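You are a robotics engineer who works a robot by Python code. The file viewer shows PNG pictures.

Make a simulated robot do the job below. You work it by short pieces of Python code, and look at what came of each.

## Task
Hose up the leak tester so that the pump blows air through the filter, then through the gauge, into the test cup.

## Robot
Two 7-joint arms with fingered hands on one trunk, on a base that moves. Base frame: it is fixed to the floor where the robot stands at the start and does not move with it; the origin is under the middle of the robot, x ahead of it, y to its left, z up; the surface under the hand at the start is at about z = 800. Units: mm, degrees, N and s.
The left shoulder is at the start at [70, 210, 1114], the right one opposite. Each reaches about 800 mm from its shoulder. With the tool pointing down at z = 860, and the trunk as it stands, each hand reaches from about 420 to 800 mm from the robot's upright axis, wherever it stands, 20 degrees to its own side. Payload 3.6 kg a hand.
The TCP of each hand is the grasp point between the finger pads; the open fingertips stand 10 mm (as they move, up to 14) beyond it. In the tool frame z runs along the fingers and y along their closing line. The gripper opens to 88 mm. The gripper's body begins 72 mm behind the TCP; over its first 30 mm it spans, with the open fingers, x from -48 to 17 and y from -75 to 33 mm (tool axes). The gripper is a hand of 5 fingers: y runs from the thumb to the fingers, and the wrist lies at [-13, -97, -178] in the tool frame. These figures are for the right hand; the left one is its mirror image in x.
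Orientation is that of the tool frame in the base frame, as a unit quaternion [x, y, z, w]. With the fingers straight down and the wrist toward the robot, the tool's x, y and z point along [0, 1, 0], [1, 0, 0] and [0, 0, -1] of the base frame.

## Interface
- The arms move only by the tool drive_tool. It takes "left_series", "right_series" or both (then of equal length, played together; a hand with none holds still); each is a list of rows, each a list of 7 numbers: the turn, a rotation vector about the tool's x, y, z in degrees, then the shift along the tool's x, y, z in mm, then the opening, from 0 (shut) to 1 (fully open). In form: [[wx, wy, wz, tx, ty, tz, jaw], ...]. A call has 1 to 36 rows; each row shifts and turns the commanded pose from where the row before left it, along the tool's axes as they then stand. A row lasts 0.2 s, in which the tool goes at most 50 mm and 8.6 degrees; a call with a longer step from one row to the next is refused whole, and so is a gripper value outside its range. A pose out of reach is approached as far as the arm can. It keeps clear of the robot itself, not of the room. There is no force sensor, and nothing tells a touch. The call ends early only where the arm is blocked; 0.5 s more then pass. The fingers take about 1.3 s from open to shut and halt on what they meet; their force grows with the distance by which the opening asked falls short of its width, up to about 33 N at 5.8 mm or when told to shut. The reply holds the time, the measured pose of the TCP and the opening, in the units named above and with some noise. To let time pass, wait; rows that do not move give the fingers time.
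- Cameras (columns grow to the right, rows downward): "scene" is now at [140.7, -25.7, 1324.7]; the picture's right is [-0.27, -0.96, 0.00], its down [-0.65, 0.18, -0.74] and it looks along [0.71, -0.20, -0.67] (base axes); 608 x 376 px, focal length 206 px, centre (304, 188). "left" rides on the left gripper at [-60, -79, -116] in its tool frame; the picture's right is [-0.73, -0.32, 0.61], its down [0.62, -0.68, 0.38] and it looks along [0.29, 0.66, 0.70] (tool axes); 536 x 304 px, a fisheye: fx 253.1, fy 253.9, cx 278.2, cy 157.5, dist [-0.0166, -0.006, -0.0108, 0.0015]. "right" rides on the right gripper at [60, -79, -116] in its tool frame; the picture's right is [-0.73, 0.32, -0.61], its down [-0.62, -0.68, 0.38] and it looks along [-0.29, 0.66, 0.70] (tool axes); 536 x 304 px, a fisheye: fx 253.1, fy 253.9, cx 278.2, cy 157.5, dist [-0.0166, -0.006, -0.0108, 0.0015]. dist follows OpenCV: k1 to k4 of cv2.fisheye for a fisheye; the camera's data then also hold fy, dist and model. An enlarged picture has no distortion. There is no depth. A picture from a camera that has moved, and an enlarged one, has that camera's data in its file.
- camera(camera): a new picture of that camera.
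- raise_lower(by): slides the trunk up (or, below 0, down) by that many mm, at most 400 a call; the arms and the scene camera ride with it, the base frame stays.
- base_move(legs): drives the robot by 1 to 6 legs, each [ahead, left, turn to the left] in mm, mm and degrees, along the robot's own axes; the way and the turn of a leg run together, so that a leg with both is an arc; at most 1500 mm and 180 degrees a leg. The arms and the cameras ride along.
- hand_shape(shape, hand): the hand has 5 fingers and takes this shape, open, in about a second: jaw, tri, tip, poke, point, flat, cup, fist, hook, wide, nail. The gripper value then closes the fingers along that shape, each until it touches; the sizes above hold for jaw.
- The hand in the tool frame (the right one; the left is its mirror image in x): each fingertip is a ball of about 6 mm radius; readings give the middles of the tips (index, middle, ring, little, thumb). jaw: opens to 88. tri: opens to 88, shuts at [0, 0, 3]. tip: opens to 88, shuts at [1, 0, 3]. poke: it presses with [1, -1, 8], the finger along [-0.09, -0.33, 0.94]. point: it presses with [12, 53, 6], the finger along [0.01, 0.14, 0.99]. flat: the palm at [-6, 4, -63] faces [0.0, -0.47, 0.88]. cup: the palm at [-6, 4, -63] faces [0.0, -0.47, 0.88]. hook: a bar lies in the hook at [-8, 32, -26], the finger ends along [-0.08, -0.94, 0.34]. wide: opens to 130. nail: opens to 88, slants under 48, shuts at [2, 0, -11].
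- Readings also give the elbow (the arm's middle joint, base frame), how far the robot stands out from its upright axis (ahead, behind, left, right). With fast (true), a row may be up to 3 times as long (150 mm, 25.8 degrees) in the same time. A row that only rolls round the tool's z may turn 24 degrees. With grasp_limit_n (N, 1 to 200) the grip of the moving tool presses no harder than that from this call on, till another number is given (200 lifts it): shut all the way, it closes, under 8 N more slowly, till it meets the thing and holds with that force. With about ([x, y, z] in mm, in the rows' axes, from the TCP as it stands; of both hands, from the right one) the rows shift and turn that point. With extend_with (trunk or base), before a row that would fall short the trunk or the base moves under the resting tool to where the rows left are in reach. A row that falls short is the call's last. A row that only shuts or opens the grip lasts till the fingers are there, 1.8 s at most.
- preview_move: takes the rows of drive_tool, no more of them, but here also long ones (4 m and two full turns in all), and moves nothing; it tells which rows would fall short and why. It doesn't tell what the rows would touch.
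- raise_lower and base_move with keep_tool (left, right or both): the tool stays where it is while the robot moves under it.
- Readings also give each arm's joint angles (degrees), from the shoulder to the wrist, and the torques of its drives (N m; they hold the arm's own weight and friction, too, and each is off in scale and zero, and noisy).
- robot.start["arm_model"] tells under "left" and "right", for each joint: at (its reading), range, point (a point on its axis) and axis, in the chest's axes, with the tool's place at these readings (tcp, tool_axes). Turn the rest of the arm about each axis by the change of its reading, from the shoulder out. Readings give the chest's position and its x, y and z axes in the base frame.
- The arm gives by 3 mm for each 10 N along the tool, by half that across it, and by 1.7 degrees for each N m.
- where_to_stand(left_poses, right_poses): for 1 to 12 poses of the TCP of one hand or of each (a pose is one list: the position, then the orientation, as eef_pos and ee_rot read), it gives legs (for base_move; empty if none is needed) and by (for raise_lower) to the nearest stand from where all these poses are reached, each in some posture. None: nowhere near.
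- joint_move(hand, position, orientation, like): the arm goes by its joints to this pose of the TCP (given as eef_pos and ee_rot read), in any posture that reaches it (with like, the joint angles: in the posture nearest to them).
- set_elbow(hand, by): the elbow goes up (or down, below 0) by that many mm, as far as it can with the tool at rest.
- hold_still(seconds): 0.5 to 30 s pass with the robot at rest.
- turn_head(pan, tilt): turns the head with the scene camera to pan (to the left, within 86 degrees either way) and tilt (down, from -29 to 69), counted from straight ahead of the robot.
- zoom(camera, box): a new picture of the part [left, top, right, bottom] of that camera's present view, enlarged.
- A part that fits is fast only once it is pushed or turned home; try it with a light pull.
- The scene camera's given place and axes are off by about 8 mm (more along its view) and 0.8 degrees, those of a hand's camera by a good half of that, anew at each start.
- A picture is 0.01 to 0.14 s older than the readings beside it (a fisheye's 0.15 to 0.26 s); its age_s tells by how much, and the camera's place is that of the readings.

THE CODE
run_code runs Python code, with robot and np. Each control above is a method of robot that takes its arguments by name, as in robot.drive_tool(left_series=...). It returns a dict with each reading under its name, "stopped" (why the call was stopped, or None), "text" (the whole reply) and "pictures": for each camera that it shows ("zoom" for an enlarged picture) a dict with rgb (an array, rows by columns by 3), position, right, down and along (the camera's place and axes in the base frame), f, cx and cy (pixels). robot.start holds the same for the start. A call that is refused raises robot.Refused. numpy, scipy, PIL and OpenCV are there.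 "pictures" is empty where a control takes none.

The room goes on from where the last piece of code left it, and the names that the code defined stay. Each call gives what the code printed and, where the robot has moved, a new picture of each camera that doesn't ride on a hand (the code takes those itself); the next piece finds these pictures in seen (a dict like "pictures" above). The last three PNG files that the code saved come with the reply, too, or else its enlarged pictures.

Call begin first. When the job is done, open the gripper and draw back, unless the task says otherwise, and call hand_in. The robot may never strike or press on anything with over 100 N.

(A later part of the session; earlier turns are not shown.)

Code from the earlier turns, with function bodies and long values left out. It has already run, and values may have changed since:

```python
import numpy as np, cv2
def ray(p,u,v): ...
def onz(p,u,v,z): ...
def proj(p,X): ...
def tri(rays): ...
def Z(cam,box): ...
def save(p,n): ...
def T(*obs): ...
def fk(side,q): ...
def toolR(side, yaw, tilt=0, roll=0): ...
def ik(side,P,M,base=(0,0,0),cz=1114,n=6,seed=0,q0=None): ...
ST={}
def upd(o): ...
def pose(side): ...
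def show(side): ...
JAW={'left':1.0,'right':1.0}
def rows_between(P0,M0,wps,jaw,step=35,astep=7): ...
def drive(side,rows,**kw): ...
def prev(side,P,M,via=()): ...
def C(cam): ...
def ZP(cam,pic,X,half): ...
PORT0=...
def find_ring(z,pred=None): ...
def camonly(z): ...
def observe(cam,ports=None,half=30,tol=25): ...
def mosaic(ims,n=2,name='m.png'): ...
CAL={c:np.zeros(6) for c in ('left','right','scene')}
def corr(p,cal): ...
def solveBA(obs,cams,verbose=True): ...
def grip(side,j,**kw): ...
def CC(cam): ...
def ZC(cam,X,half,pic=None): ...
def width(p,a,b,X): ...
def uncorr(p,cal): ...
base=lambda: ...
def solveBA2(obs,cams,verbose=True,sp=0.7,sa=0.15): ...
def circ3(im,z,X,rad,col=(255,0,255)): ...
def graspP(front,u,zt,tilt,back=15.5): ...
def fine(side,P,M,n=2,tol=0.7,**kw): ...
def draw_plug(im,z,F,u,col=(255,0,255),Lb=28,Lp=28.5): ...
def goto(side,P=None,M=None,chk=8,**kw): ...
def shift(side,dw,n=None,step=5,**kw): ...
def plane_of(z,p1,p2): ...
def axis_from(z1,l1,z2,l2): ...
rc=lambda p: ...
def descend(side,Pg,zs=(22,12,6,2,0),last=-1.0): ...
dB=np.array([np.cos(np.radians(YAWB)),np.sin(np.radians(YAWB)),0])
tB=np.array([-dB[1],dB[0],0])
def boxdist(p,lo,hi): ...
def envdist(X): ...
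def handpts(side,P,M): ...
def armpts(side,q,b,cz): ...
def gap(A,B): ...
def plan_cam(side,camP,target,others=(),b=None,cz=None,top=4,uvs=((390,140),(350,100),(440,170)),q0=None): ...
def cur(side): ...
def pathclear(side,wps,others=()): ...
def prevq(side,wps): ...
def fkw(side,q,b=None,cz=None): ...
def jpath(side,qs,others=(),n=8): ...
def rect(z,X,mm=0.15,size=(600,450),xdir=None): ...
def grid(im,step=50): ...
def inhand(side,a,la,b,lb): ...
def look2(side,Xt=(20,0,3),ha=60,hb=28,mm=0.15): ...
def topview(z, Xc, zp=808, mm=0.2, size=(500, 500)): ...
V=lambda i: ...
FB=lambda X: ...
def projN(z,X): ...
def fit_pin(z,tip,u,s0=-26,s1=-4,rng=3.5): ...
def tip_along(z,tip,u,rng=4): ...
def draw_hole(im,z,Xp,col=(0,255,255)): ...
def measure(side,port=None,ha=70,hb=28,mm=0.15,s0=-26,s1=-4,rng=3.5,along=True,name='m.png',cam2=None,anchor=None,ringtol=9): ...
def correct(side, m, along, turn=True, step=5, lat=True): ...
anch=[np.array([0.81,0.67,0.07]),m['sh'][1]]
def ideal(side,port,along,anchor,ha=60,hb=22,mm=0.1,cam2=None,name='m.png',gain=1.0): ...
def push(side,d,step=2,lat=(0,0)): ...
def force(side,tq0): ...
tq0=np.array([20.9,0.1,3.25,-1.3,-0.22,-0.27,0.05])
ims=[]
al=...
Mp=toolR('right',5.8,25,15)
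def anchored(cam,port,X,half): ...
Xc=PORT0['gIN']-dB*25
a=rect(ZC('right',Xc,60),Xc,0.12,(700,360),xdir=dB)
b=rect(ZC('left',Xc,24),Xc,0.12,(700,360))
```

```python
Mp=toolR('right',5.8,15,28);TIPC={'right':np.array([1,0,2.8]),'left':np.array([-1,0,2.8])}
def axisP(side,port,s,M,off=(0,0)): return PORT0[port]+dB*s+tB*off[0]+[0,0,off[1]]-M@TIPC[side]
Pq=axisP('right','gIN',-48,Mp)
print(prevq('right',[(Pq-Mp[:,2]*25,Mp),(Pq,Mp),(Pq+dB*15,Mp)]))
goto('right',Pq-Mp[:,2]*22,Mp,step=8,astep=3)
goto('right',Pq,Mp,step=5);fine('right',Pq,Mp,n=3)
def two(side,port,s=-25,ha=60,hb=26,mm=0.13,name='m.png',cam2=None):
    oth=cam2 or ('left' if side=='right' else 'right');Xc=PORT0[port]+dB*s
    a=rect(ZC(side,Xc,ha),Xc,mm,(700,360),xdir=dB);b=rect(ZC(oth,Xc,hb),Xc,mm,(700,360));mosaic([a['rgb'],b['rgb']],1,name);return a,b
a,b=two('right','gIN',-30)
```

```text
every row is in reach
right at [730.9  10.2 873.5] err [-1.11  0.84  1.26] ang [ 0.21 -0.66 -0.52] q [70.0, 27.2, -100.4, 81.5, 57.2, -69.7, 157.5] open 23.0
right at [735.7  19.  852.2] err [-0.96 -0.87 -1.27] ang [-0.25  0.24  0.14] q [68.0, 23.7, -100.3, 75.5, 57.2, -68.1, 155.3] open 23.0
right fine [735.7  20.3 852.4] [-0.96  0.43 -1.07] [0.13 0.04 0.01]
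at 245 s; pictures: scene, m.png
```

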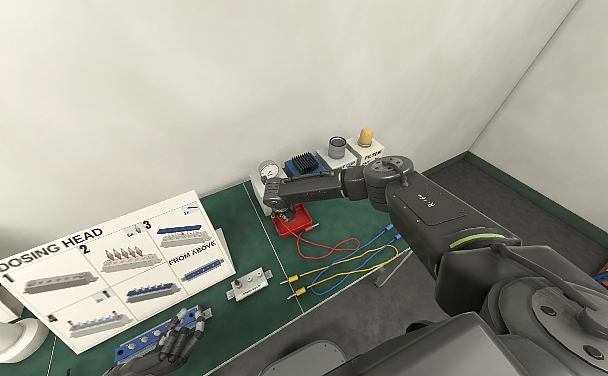

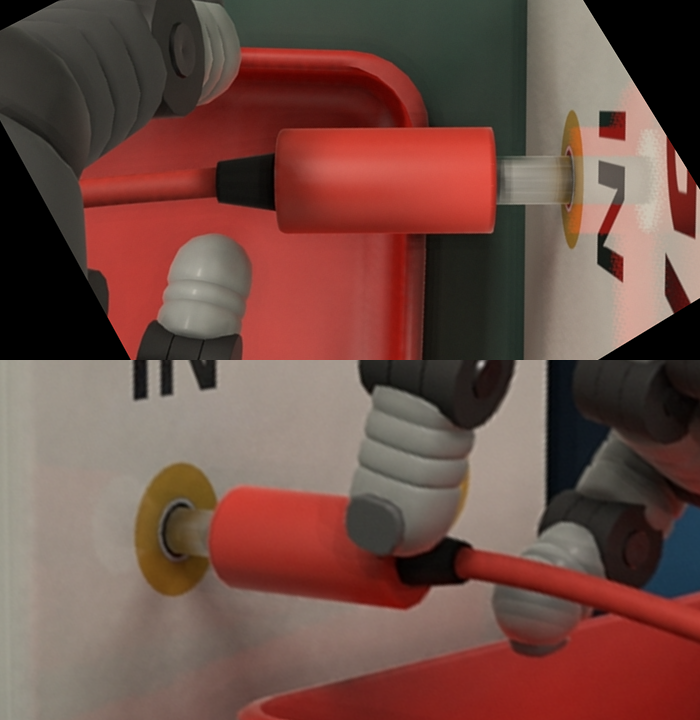

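```python
grip('right',0.05,grasp_limit_n=12);upd(robot.hold_still(seconds=.5));print(ST['right_opening'],ST['right_fingertips'])
tq0=np.array(ST['right_joint torques'])
def pushb(side,port,d,step=1.5,lat=(0,0)):
    P0,M0=pose(side);dw=dB*d+tB*lat[0]+[0,0,lat[1]];n=max(1,int(np.ceil(abs(d)/step)));drive(side,[[0,0,0,*map(float,M0.T@dw/n),JAW[side]]]*n);upd(robot.hold_still(seconds=.5));P,M=pose(side)
    e=P+M@TIPC[side]-PORT0[port];ft=ST[side+'_fingertips'];F=force(side,tq0)
    print('tips at',np.array([e@dB,e@tB,e[2]]),'F',F,'open',ST[side+'_opening'],ft[0],ft[4]);return e@dB,F
ims=[]
a,b=two('right','gIN',-30);ims+=[a['rgb'],b['rgb']]
for i in range(2):
    pushb('right','gIN',4)
    a,b=two('right','gIN',-30);ims+=[a['rgb'],b['rgb']]
mosaic(ims,2)
```

```text
5.3 [[0.3, 6.3, 3.3], [-7.0, -4.1, -47.5], [-21.4, -6.5, -53.6], [-29.7, -6.4, -56.6], [0.7, -6.4, 1.8]]
tips at [-47.08  -0.15  -0.77] F [ 3.08 -0.28 -0.51] open 4.2 [1.5, 8.1, 3.7] [-2.2, -7.1, 1.6]
tips at [-42.56   0.8   -0.07] F [2.36 0.22 0.12] open 1.3 [2.0, 8.3, 4.6] [-0.9, -8.2, 3.0]
at 250 s; pictures: scene, m.png
```

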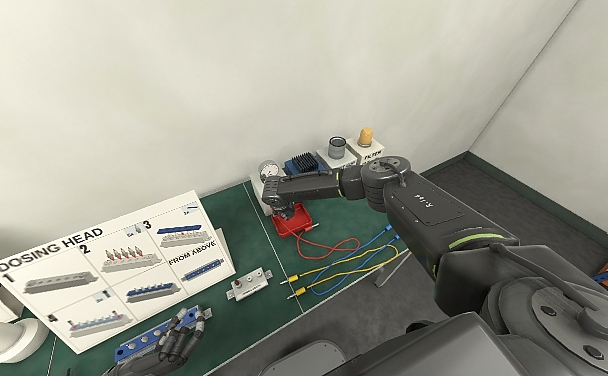

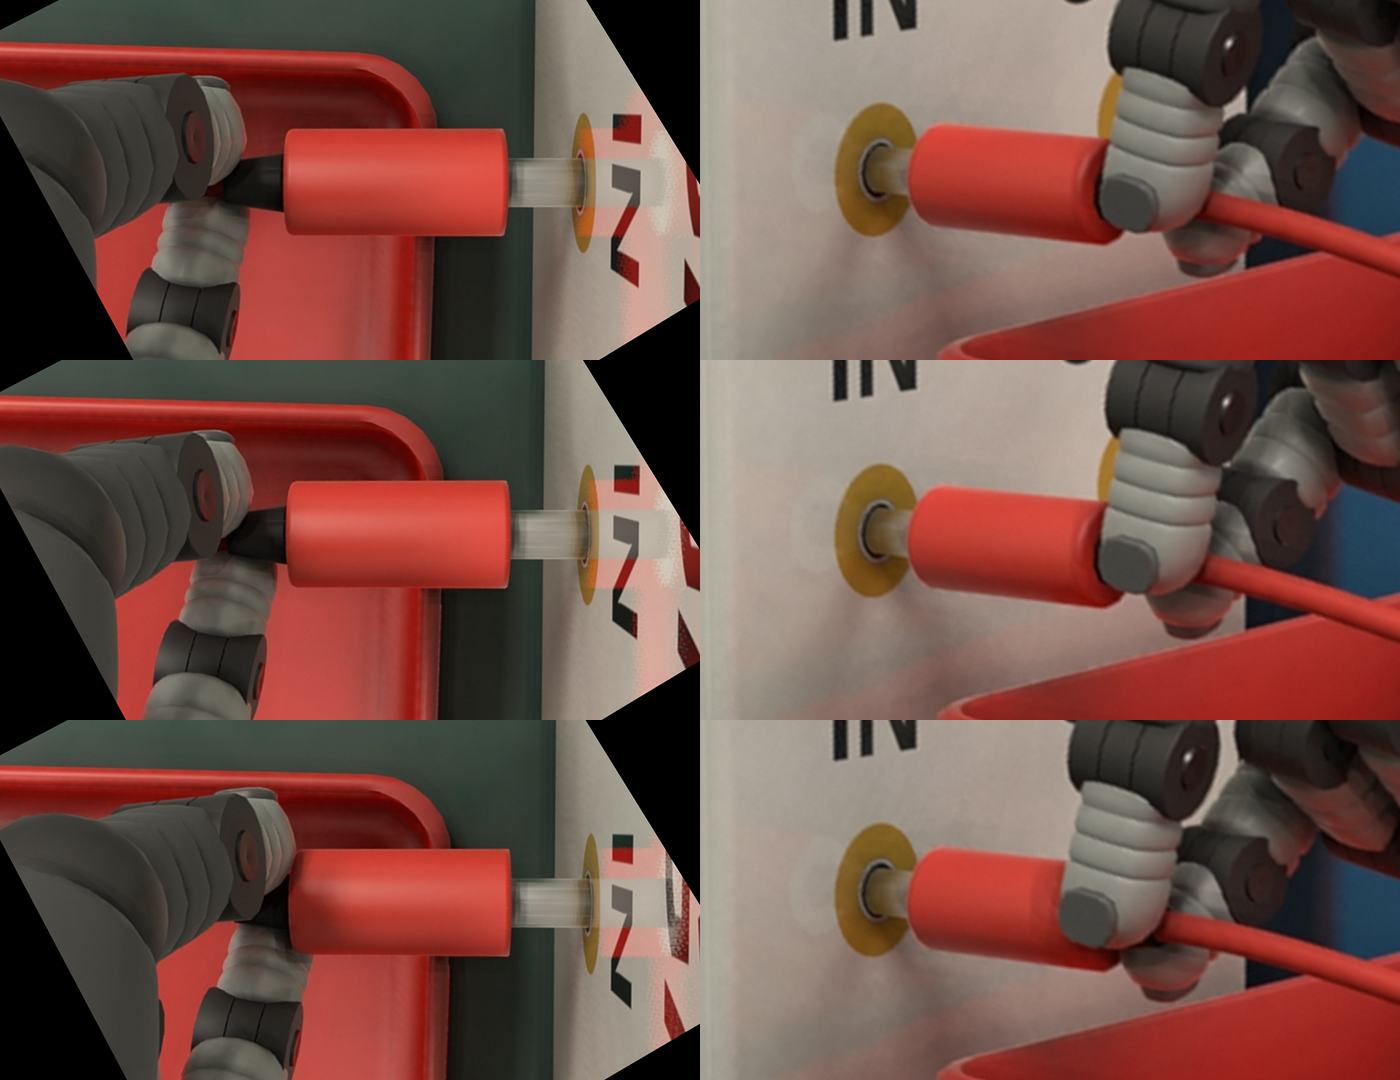

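```python
ims=[]
for i in range(3):
    s,F=pushb('right','gIN',3)
    a,b=two('right','gIN',-30);ims+=[a['rgb'],b['rgb']]
    if F[0]>15: break
mosaic(ims,2)
```

```text
tips at [-41.02   1.04   0.73] F [ 5.29 -0.09  0.55] open 1.3 [2.0, 8.3, 4.6] [-0.6, -7.7, 2.0]
tips at [-39.85  -1.18  -0.18] F [8.76 0.11 1.13] open 1.3 [-0.2, 10.3, 4.0] [-1.9, -6.2, 2.6]
tips at [-35.48  -0.83  -0.57] F [ 5.41  0.26 -0.44] open 1.5 [0.4, 11.5, 4.5] [-5.4, -9.5, 2.2]
at 253 s; pictures: scene, m.png
```

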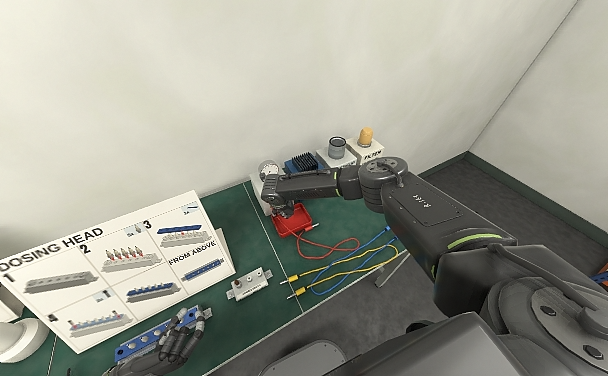

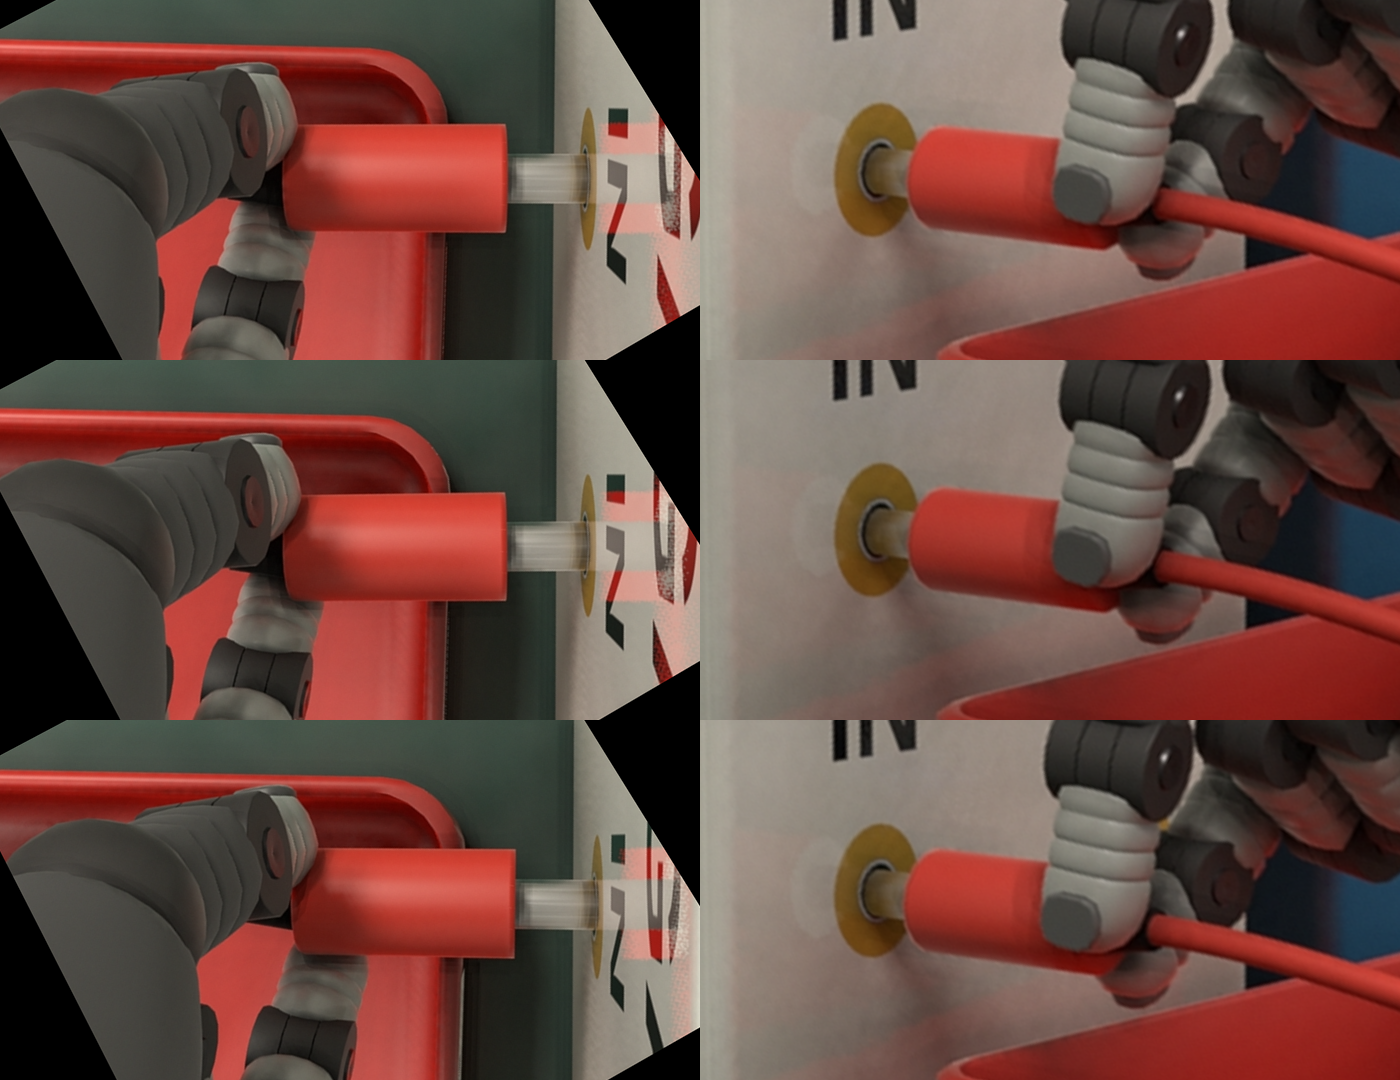

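```python
pushb('right','gIN',-4,step=2)
grip('right',0.25)
Pq=axisP('right','gIN',-26,Mp);goto('right',Pq,Mp,step=4);fine('right',Pq,Mp,n=3)
grip('right',0.0,grasp_limit_n=10);upd(robot.hold_still(seconds=.5));tq0=np.array(ST['right_joint torques']);print(ST['right_opening'])
ims=[];a,b=two('right','gIN',-30);ims+=[a['rgb'],b['rgb']]
for i in range(2):
    s,F=pushb('right','gIN',-2.5)
    a,b=two('right','gIN',-30);ims+=[a['rgb'],b['rgb']]
mosaic(ims,2)
```

```text
tips at [-37.5   -0.92  -0.27] F [0.87 0.83 0.04] open 1.6 [0.4, 11.5, 4.5] [-3.6, -8.6, 3.1]
right at [759.   23.9 852.8] err [ 0.45  1.81 -0.67] ang [0.22 0.01 0.13] q [67.6, 20.3, -98.4, 67.5, 58.9, -66.7, 150.2] open 21.7
right fine [760.3  21.7 853.9] [ 1.75 -0.39  0.43] [0.22 0.01 0.13]
10.1
tips at [-26.02  -0.79  -0.56] F [-3.64 -0.69 -1.12] open 10.1 [2.7, 10.9, 3.4] [0.5, -9.7, 1.5]
tips at [-26.34  -0.95  -0.36] F [-6.3  -1.05 -0.9 ] open 10.1 [2.7, 10.9, 3.4] [1.8, -11.5, 2.1]
at 264 s; pictures: scene, m.png
```

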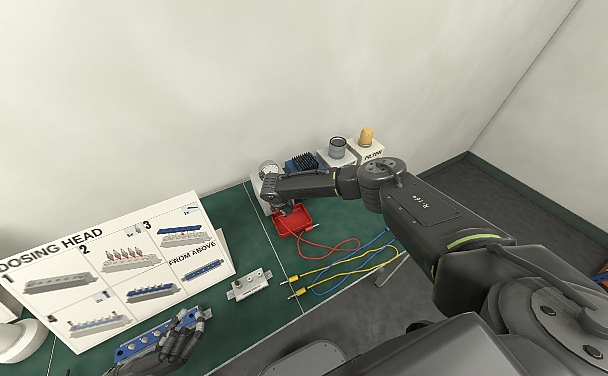

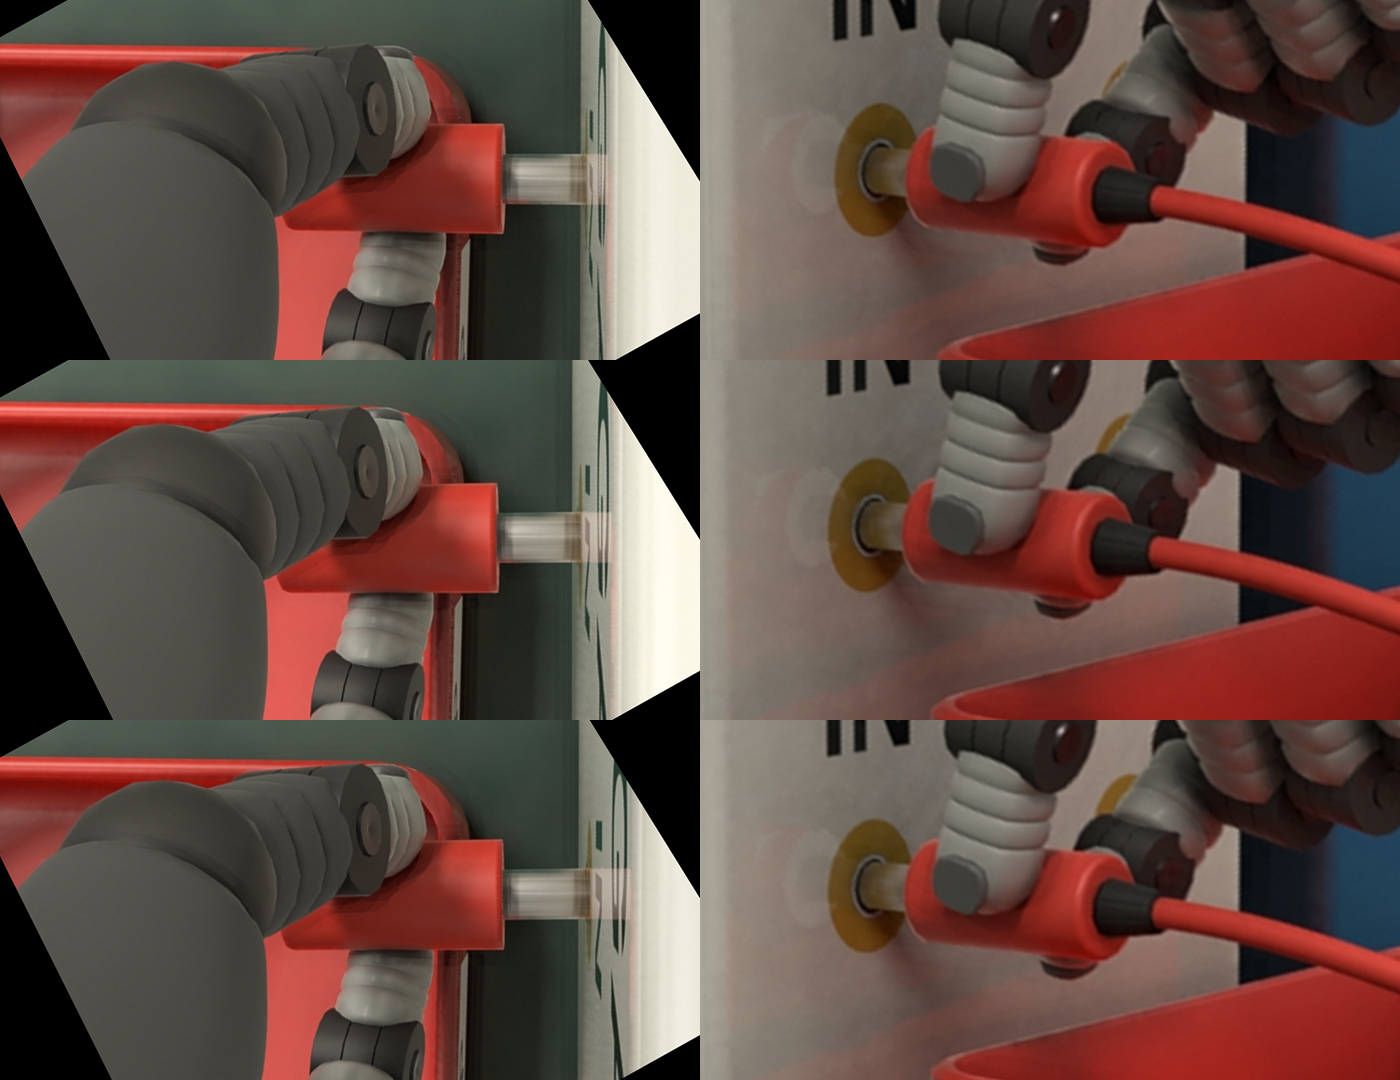

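```python
pushb('right','gIN',5,step=2.5)
grip('right',0.0,grasp_limit_n=20);upd(robot.hold_still(seconds=.5));print(ST['right_opening'],force('right',tq0))
ims=[]
for i in range(4):
    s,F=pushb('right','gIN',3)
    a,b=two('right','gIN',-30);ims+=[b['rgb']]
    if F[0]>15: break
mosaic(ims,2)
```

```text
tips at [-25.46  -1.15   0.23] F [ 0.72 -0.49  1.73] open 10.1 [2.7, 10.9, 3.4] [1.0, -9.5, 2.2]
7.8 [ 0.63 -0.81  0.44]
tips at [-23.43  -0.95   0.73] F [ 6.18 -1.48  1.24] open 7.4 [-0.4, 10.7, 2.8] [0.1, -9.5, 1.3]
tips at [-21.44  -1.15   0.03] F [ 9.83 -1.02  0.24] open 7.4 [-0.4, 10.7, 2.8] [-0.7, -8.8, 1.9]
tips at [-18.03   0.82  -0.07] F [ 6.79 -0.31  0.51] open 7.4 [0.2, 10.5, 2.8] [-0.7, -8.8, 1.9]
tips at [-15.62  -0.23  -0.37] F [ 6.99 -1.17  1.12] open 7.3 [0.4, 9.7, 4.2] [-0.1, -9.5, 2.0]
at 272 s; pictures: scene, m.png
```

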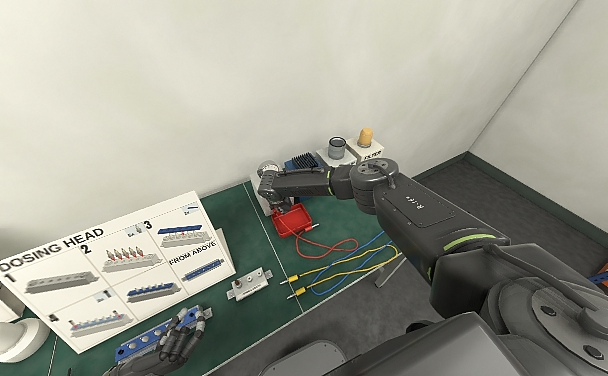

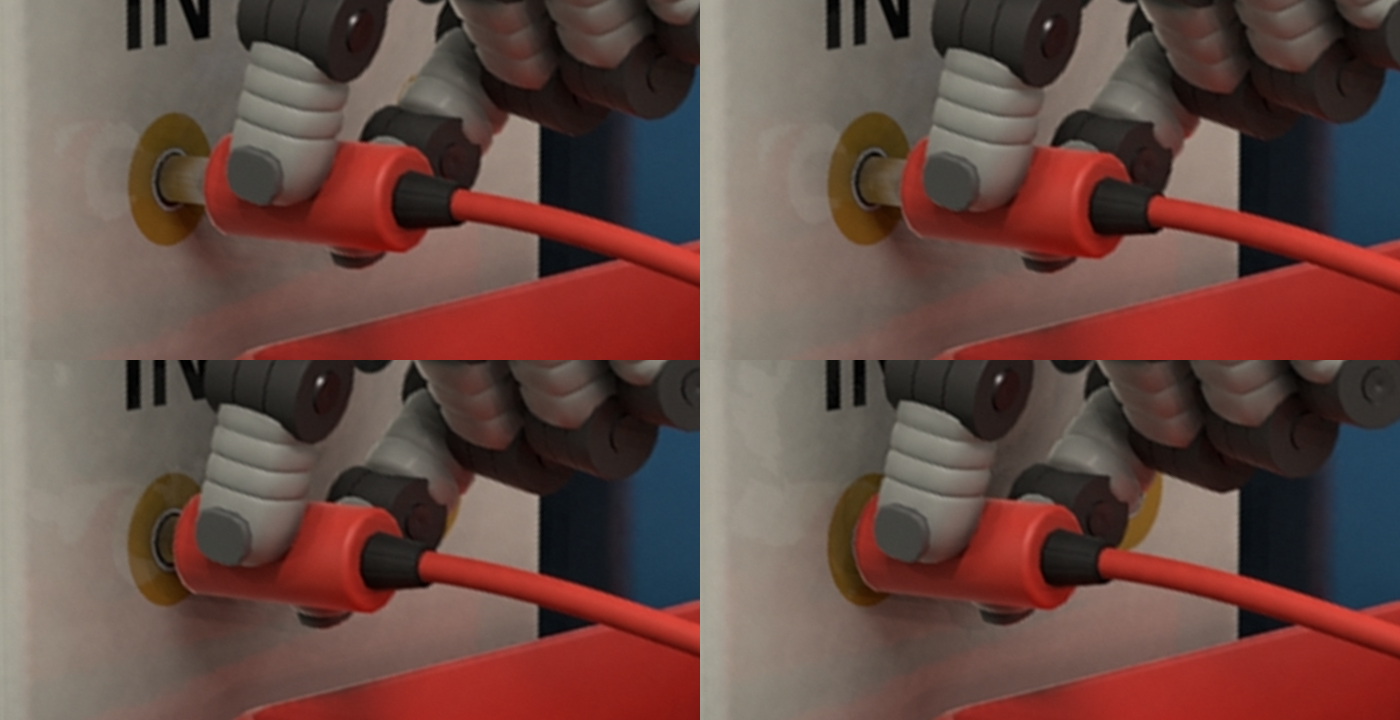

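```python
ims=[]
for i in range(5):
    s,F=pushb('right','gIN',2.5)
    a,b=two('right','gIN',-30);ims+=[b['rgb']]
    if F[0]>14: break
mosaic(ims,2)
```

```text
tips at [-13.16   0.22  -0.57] F [ 7.17 -1.37  1.02] open 7.3 [0.4, 9.7, 4.2] [-0.1, -9.5, 2.0]
tips at [-10.72   0.47   0.23] F [11.09 -0.14  0.55] open 7.3 [0.4, 9.7, 4.2] [-1.0, -8.7, 1.8]
tips at [-11.23   0.53   0.43] F [12.5  -0.33  1.84] open 7.3 [0.3, 11.1, 3.1] [-1.0, -8.7, 1.8]
tips at [-8.48 -1.06  1.12] F [13.4  -1.57  2.79] open 7.5 [0.2, 10.5, 3.1] [-1.0, -8.7, 1.8]
tips at [-4.14 -1.    1.33] F [12.68 -0.17 -1.4 ] open 7.9 [1.4, 10.8, 3.3] [1.0, -8.7, 2.1]
at 278 s; pictures: scene, m.png
```

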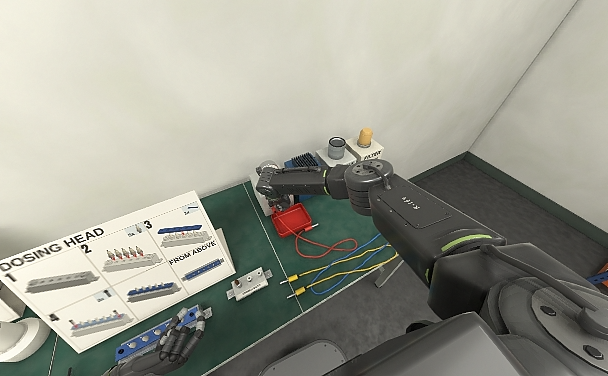

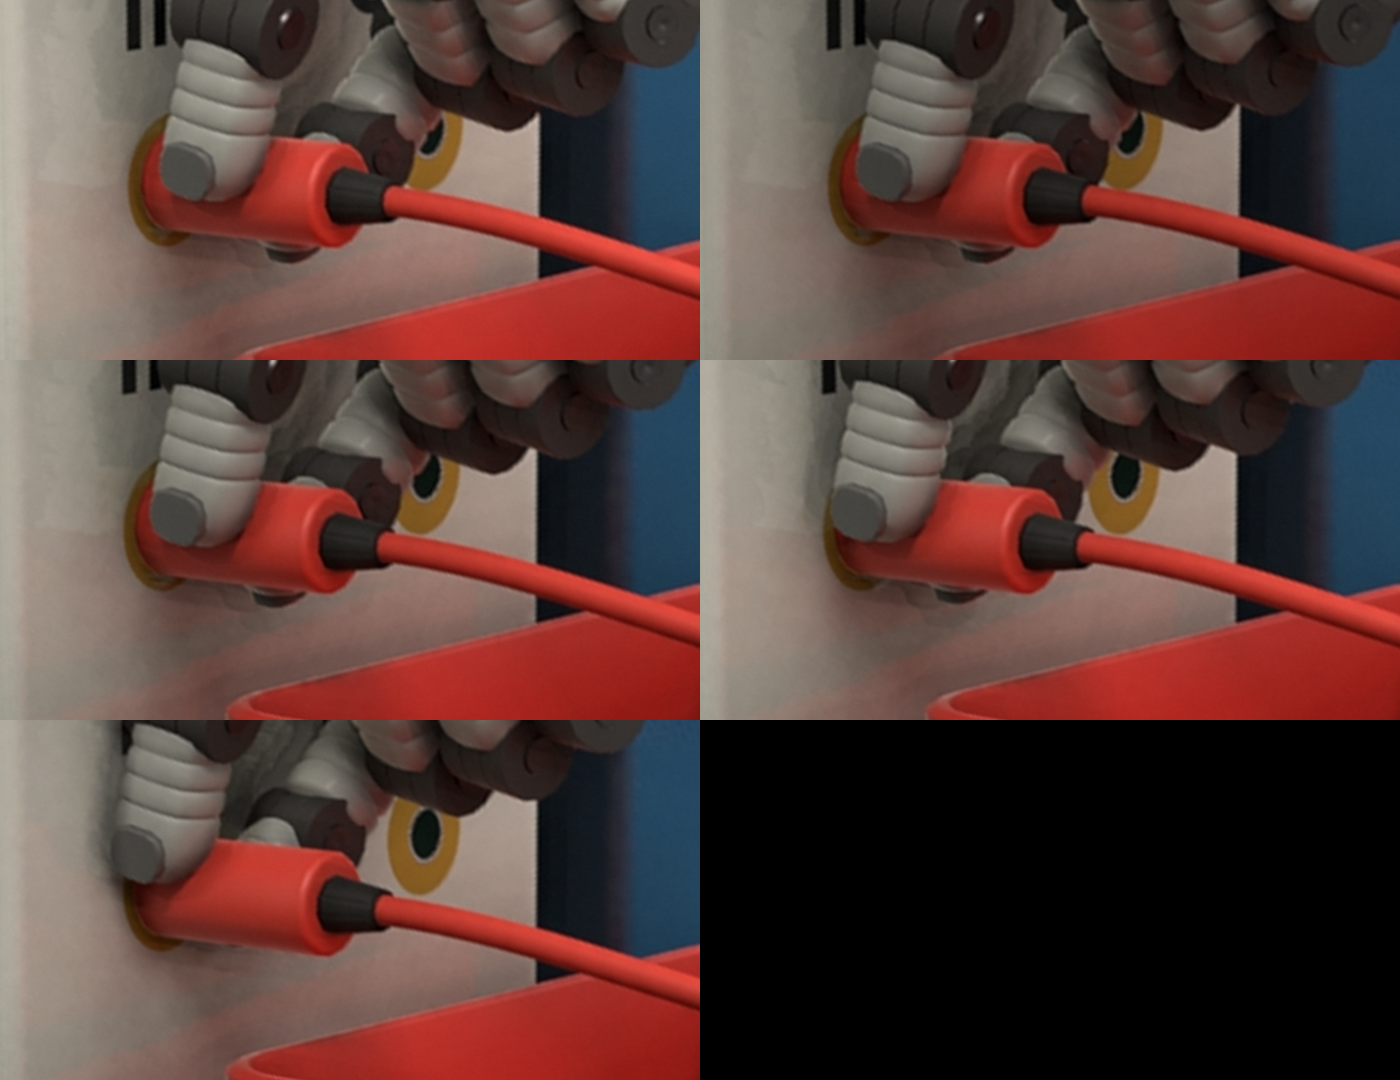

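```python
grip('right',0.28)
shift('right',-dB*10,step=4)
shift('right',-Mp[:,2]*35-dB*20,step=8)
upd(robot.hold_still(seconds=.5))
a,b=two('right','gIN',-15,ha=45,hb=22,mm=0.1)
```

```text
right shift [-9.95 -1.01 -0.  ] got [-7.9  0.1 -0.6] at [774.8  23.5 853.6] turn [ 0.32 -0.31  0.32]
right shift [-27.31 -18.73  29.85] got [-28.1 -18.8  30.5] at [746.7   4.7 884.1] turn [0. 0. 0.]
at 283 s; pictures: scene, m.png
```

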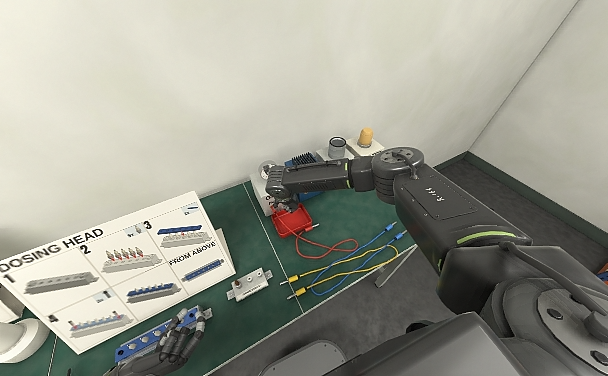

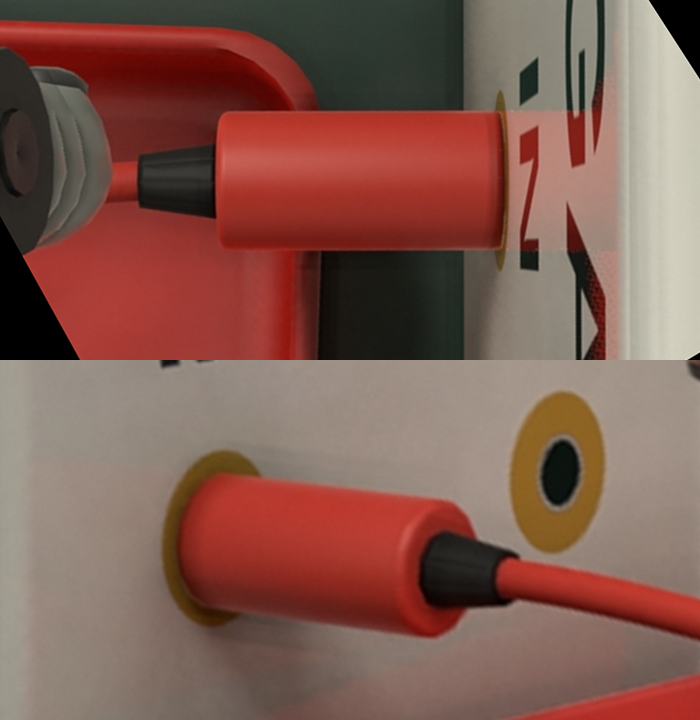

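```python
goto('right',[660,-120,950],toolR('right',45,15,15),via=[([700,-10,920],Mp)],step=20,astep=5)
upd(robot.hand_shape(shape='tri',hand='right'));grip('right',0.26)
goto('right',[600,-230,1000],toolR('right',70,10,0),step=25,astep=5)
upd(robot.hold_still(seconds=.5));sp=CC('scene')
z=corr(Z('scene',[240,160,440,310]),CAL['scene']);save(z,'a.png')
tv=topview(z,[630,-170],805,0.8,(900,560));save(tv,'b.png')
```

```text
right at [ 659.4 -120.5  949.5] err [-0.6 -0.5 -0.5] ang [-0.29  0.37  0.12] q [85.6, 58.7, -112.1, 113.7, 49.0, -63.3, 121.2] open 25.8
right at [ 599.  -230.9 1001.3] err [-1.  -0.9  1.3] ang [ 0.3  -0.43  0.03] q [90.1, 89.7, -113.2, 128.0, 38.7, -49.7, 82.5] open 22.2
at 292 s; pictures: scene, a.png, b.png
```

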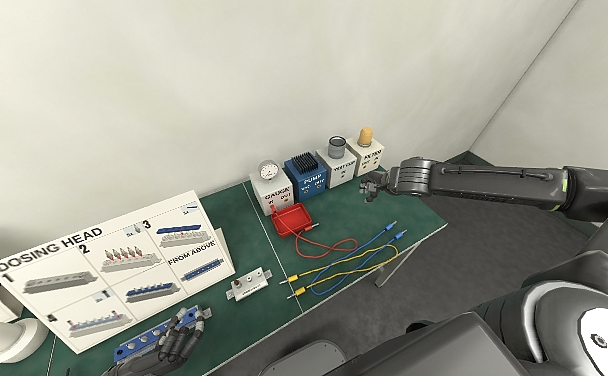

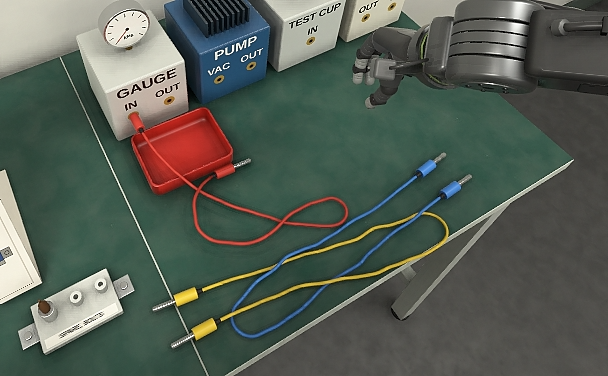

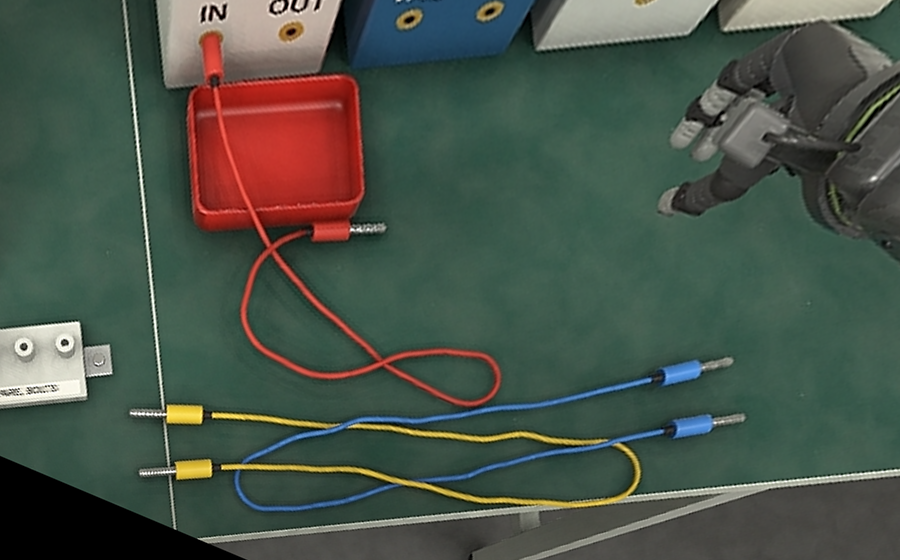

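```python
print(tv['W'](350,230),tv['W'](385,229))
upd(robot.hand_shape(shape='tip',hand='right'));grip('right',0.2)
Mg=toolR('right',90,0)
goto('right',[668,-135,880],Mg,step=25,astep=5);upd(robot.hold_still(seconds=.5))
X=np.array([670,-90,808.]);z=ZC('right',X,60);tv=topview(z,X);save(tv,'a.png');show('right')
```

```text
[670. -90. 805.] [ 670.8 -118.   805. ]
right at [ 670.1 -134.9  880.2] err [2.1 0.1 0.2] ang [-0.16  0.    0.  ] q [78.5, 56.0, -118.9, 105.6, 23.5, -43.8, 88.6] open 16.8
right t 298.0 pos [670.2, -134.8, 880.1] rot [0.707, 0.707, -0.001, 0.001] open 16.8 q [78.4, 56.0, -118.9, 105.5, 23.5, -43.8, 88.6] elb [420.3, -328.8, 1232.7]
at 298 s; pictures: scene, a.png
```

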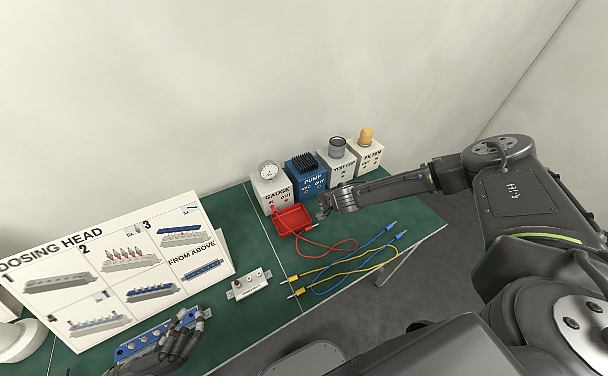

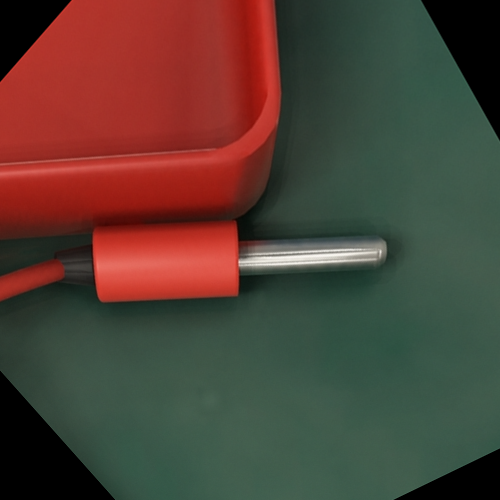

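```python
Pg=np.array([669.5,-109,810.3])
goto('right',Pg+[0,0,35],Mg,step=15)
descend('right',Pg,zs=(22,10,4,0),last=-0.8)
grip('right',0.0,grasp_limit_n=6);upd(robot.hold_still(seconds=.5));print(ST['right_opening'],ST['right_fingertips'])
a=ZC('right',Pg,60)
shift('right',[-3,-6,2.5],step=3)
shift('right',[-12,-30,0],step=6)
b=ZC('right',pose('right')[0],70);mosaic([a['rgb'],b['rgb']]);print(ST['right_opening'],ST['right_fingertips'])
```

```text
right at [ 670.2 -110.7  843.7] err [ 0.7 -1.7 -1.6] ang [-0.16  0.    0.16] q [72.2, 49.9, -117.6, 100.4, 18.1, -44.4, 94.4] open 16.8
22 [-0.8  2.1 21.3] [15.43, 1.89, 3.63, 1.35] 16.8
10 [-0.3 -0.7  8.8] [14.96, 2.0, 3.59, 1.04] 16.8
4 [-0.1  0.5  4.3] [14.71, 1.82, 3.76, 1.2] 16.8
0 [-0.4  0.4  1. ] [14.69, 1.68, 3.65, 1.16] 16.8
last [0.3 1.3 1. ] [14.94, 1.82, 3.53, 1.25] [[-0.7, 14.1, 3.1], [-7.0, -2.8, -40.1], [-20.6, -5.7, -46.8], [-30.5, -6.6, -51.0], [0.4, -16.4, 2.7]]
2.2 [[1.7, 6.3, 2.8], [-7.3, -4.0, -43.8], [-20.3, -5.7, -49.4], [-30.2, -6.2, -54.9], [-0.6, -7.7, 2.6]]
right shift [-3.  -6.   2.5] got [-4.4 -5.8  1.6] at [ 665.4 -113.6  812.9] turn [0. 0. 0.]
right shift [-12. -30.   0.] got [ -8.8 -30.7   1. ] at [ 656.6 -144.3  813.9] turn [0. 0. 0.]
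0.0 [[1.4, 7.6, 3.6], [-7.0, -1.8, -48.6], [-21.3, -3.8, -54.5], [-31.3, -5.0, -58.9], [0.6, -6.2, 3.2]]
at 310 s; pictures: scene, m.png
```

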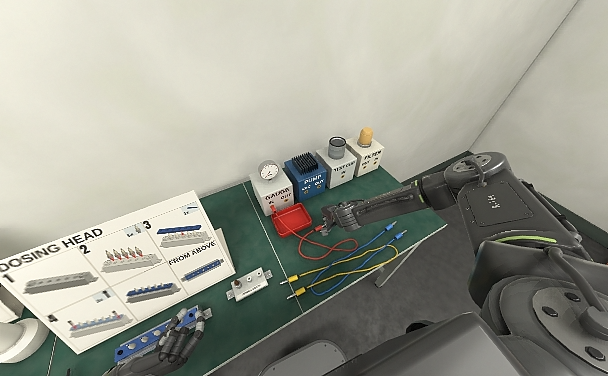

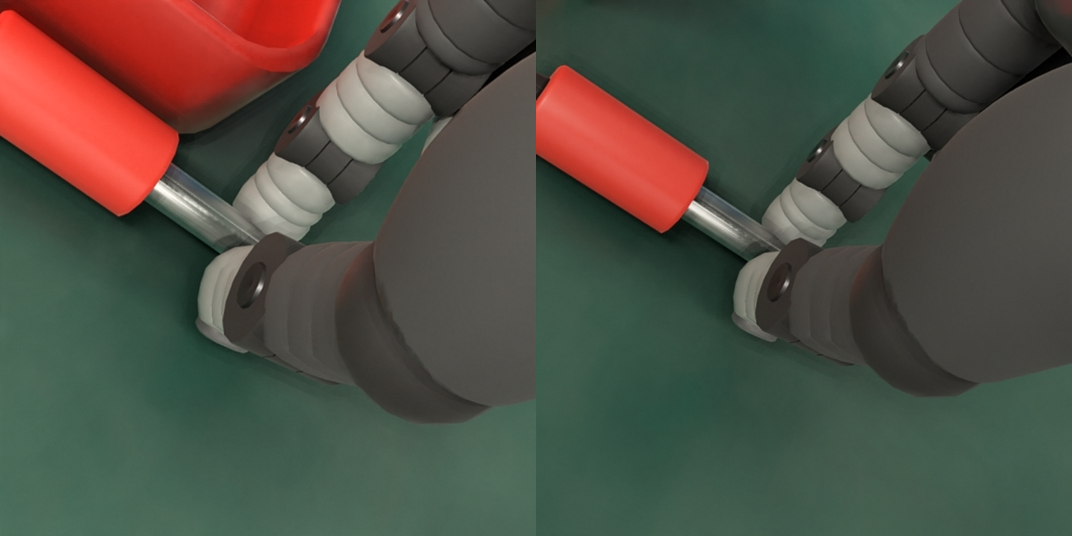

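```python
shift('right',[8,-125,0],step=8)
print(ST['right_fingertips'])
P=pose('right')[0];shift('right',[0,0,811-P[2]])
grip('right',0.25);shift('right',[0,0,70],step=12)
upd(robot.hold_still(seconds=.5));X=pose('right')[0]*[1,1,0]+[0,25,808];z=ZC('right',X,70);tv=topview(z,X,mm=.25);save(tv,'a.png')
z=corr(Z('scene',[240,160,440,310]),CAL['scene']);save(z,'b.png')
```

```text
right shift [   8. -125.    0.] got [   6.5 -125.6    0.2] at [ 663.1 -269.9  814.1] turn [0.16 0.   0.  ]
[[2.6, 2.8, 2.7], [-7.0, -1.8, -48.6], [-21.3, -3.8, -54.5], [-31.3, -5.0, -58.9], [-0.6, -3.4, 2.7]]
right shift [ 0.   0.  -3.1] got [ 0.2 -0.1 -4.8] at [ 663.3 -270.   809.3] turn [-0.16  0.    0.  ]
right shift [ 0.  0. 70.] got [ 0.7  0.2 71.6] at [ 663.8 -269.7  881.1] turn [0. 0. 0.]
at 317 s; pictures: scene, a.png, b.png
```

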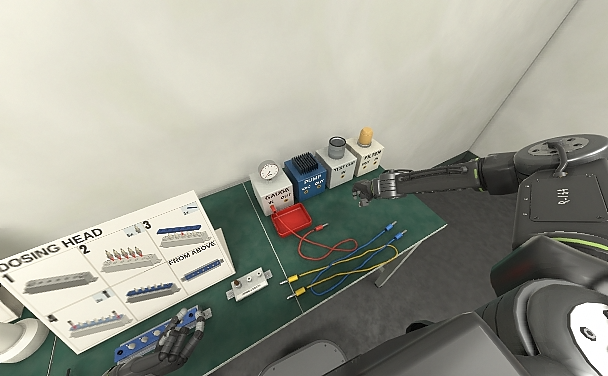

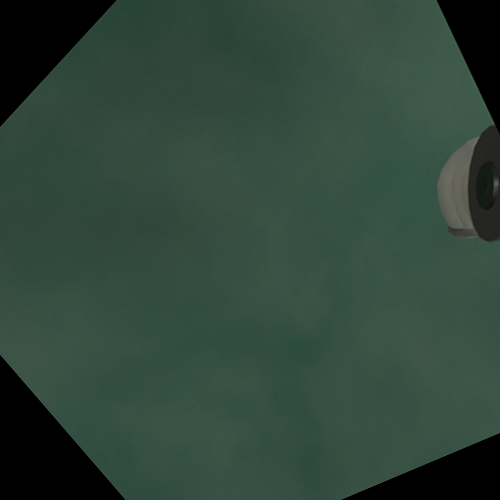

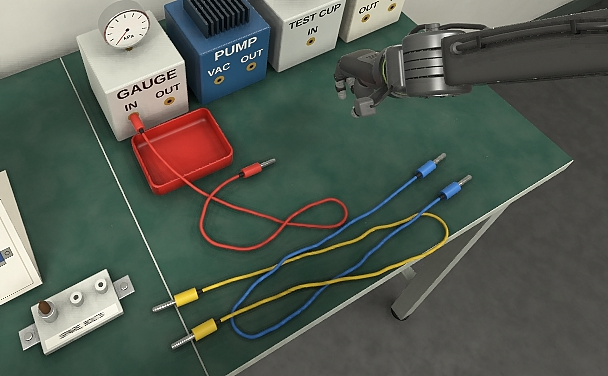

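```python
goto('right',[620,-270,990],toolR('right',80,10),step=25)
ql=[70,20,-110,80,60,-70,150]
for b in [(185,-490,0),(185,-430,0),(200,-490,0)]:
  for cz in (1285,1240):
    print(b,cz)
    for nm,P,M in [('red',(655,-115,810),toolR('left',-78,4)),('fOUT',PORT0['fOUT']-14*dB,toolR('left',5.8,4,-15)),('fIN',PORT0['fIN']-14*dB,toolR('left',5.8,4,-15)),('b1',(559,-360,810),toolR('left',-78,4)),('b2',(515,-370,810),toolR('left',-82,4))]:
        o=ik('left',P,M,b,cz,n=1,q0=ql)[0];print('   ',nm,o[0],o[1],o[2])
```

```text
right at [ 618.5 -268.5  989.3] err [-1.5  1.5 -0.7] ang [-0.22  0.09 -0.09] q [94.5, 89.9, -118.2, 115.9, 53.0, -36.4, 57.9] open 22.6
(185, -490, 0) 1285
    red 0.0 49 [ 41.  67. -85.  93.  17. -32.  85.]
    fOUT 14.2 7 [  67.  -12. -100.   11.   69.  -74.  130.]
    fIN 33.1 6 [  67.  -17. -104.   11.   71.  -72.  135.]
    b1 0.1 5 [ 29.  43. -84. 115.  -4. -76.  99.]
    b2 0.0 3 [ 34.  45. -97. 120.  -8. -78. 105.]
(185, -490, 0) 1240
    red 0.0 43 [ 57.  72. -99. 101.  21. -34.  86.]
    fOUT 2.6 2 [  72.  -13. -107.   11.   78.  -79.  128.]
    fIN 21.7 3 [  71.  -18. -104.   11.   74.  -78.  133.]
    b1 0.0 0 [  55.   44. -109.  124.    6.  -81.  114.]
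    b2 0.6 0 [  82.   23. -147.  129.   10.  -81.  148.]
(185, -430, 0) 1285
    red 0.0 41 [ 52.  62. -99.  98.  11. -40.  97.]
    fOUT 29.4 6 [  67.  -17. -103.   11.   71.  -73.  135.]
    fIN 51.7 2 [ 65. -21. -93.  11.  59. -72. 138.]
    b1 0.0 0 [  59.   27. -119.  111.    9.  -81.  126.]
    b2 0.0 0 [  74.   10. -144.  116.   16.  -81.  151.]
(185, -430, 0) 1240
    red 0.0 37 [  58.   66. -101.  106.   17.  -44.   93.]
    fOUT 17.9 2 [  71.  -18. -100.   11.   71.  -79.  133.]
    fIN 40.4 1 [  71.  -22. -100.   11.   69.  -77.  137.]
    b1 0.0 0 [  78.   20. -134.  119.   20.  -81.  140.]
    b2 0.3 0 [  85.    5. -147.  124.   23.  -81.  158.]
(200, -490, 0) 1285
    red 0.0 49 [ 41.  68. -86.  95.  13. -32.  89.]
    fOUT 4.6 5 [  67.  -13. -102.   11.   71.  -76.  130.]
    fIN 23.8 6 [  67.  -17. -103.   11.   71.  -74.  135.]
    b1 0.0 3 [  44.   43. -104.  117.   -2.  -78.  113.]
    b2 0.0 2 [ 28.  45. -92. 122. -11. -79. 103.]
(200, -490, 0) 1240
    red 0.0 41 [ 42.  74. -82. 103.  21. -36.  82.]
    fOUT 0.0 4 [  79.   -6. -124.   32.   94.  -77.  140.]
    fIN 12.3 1 [  71.  -18. -107.   11.   77.  -80.  133.]
    b1 0.0 0 [  70.   38. -128.  126.    8.  -81.  129.]
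    b2 6.7 0 [  81.   25. -147.  130.    9.  -81.  148.]
at 320 s; pictures: scene
```

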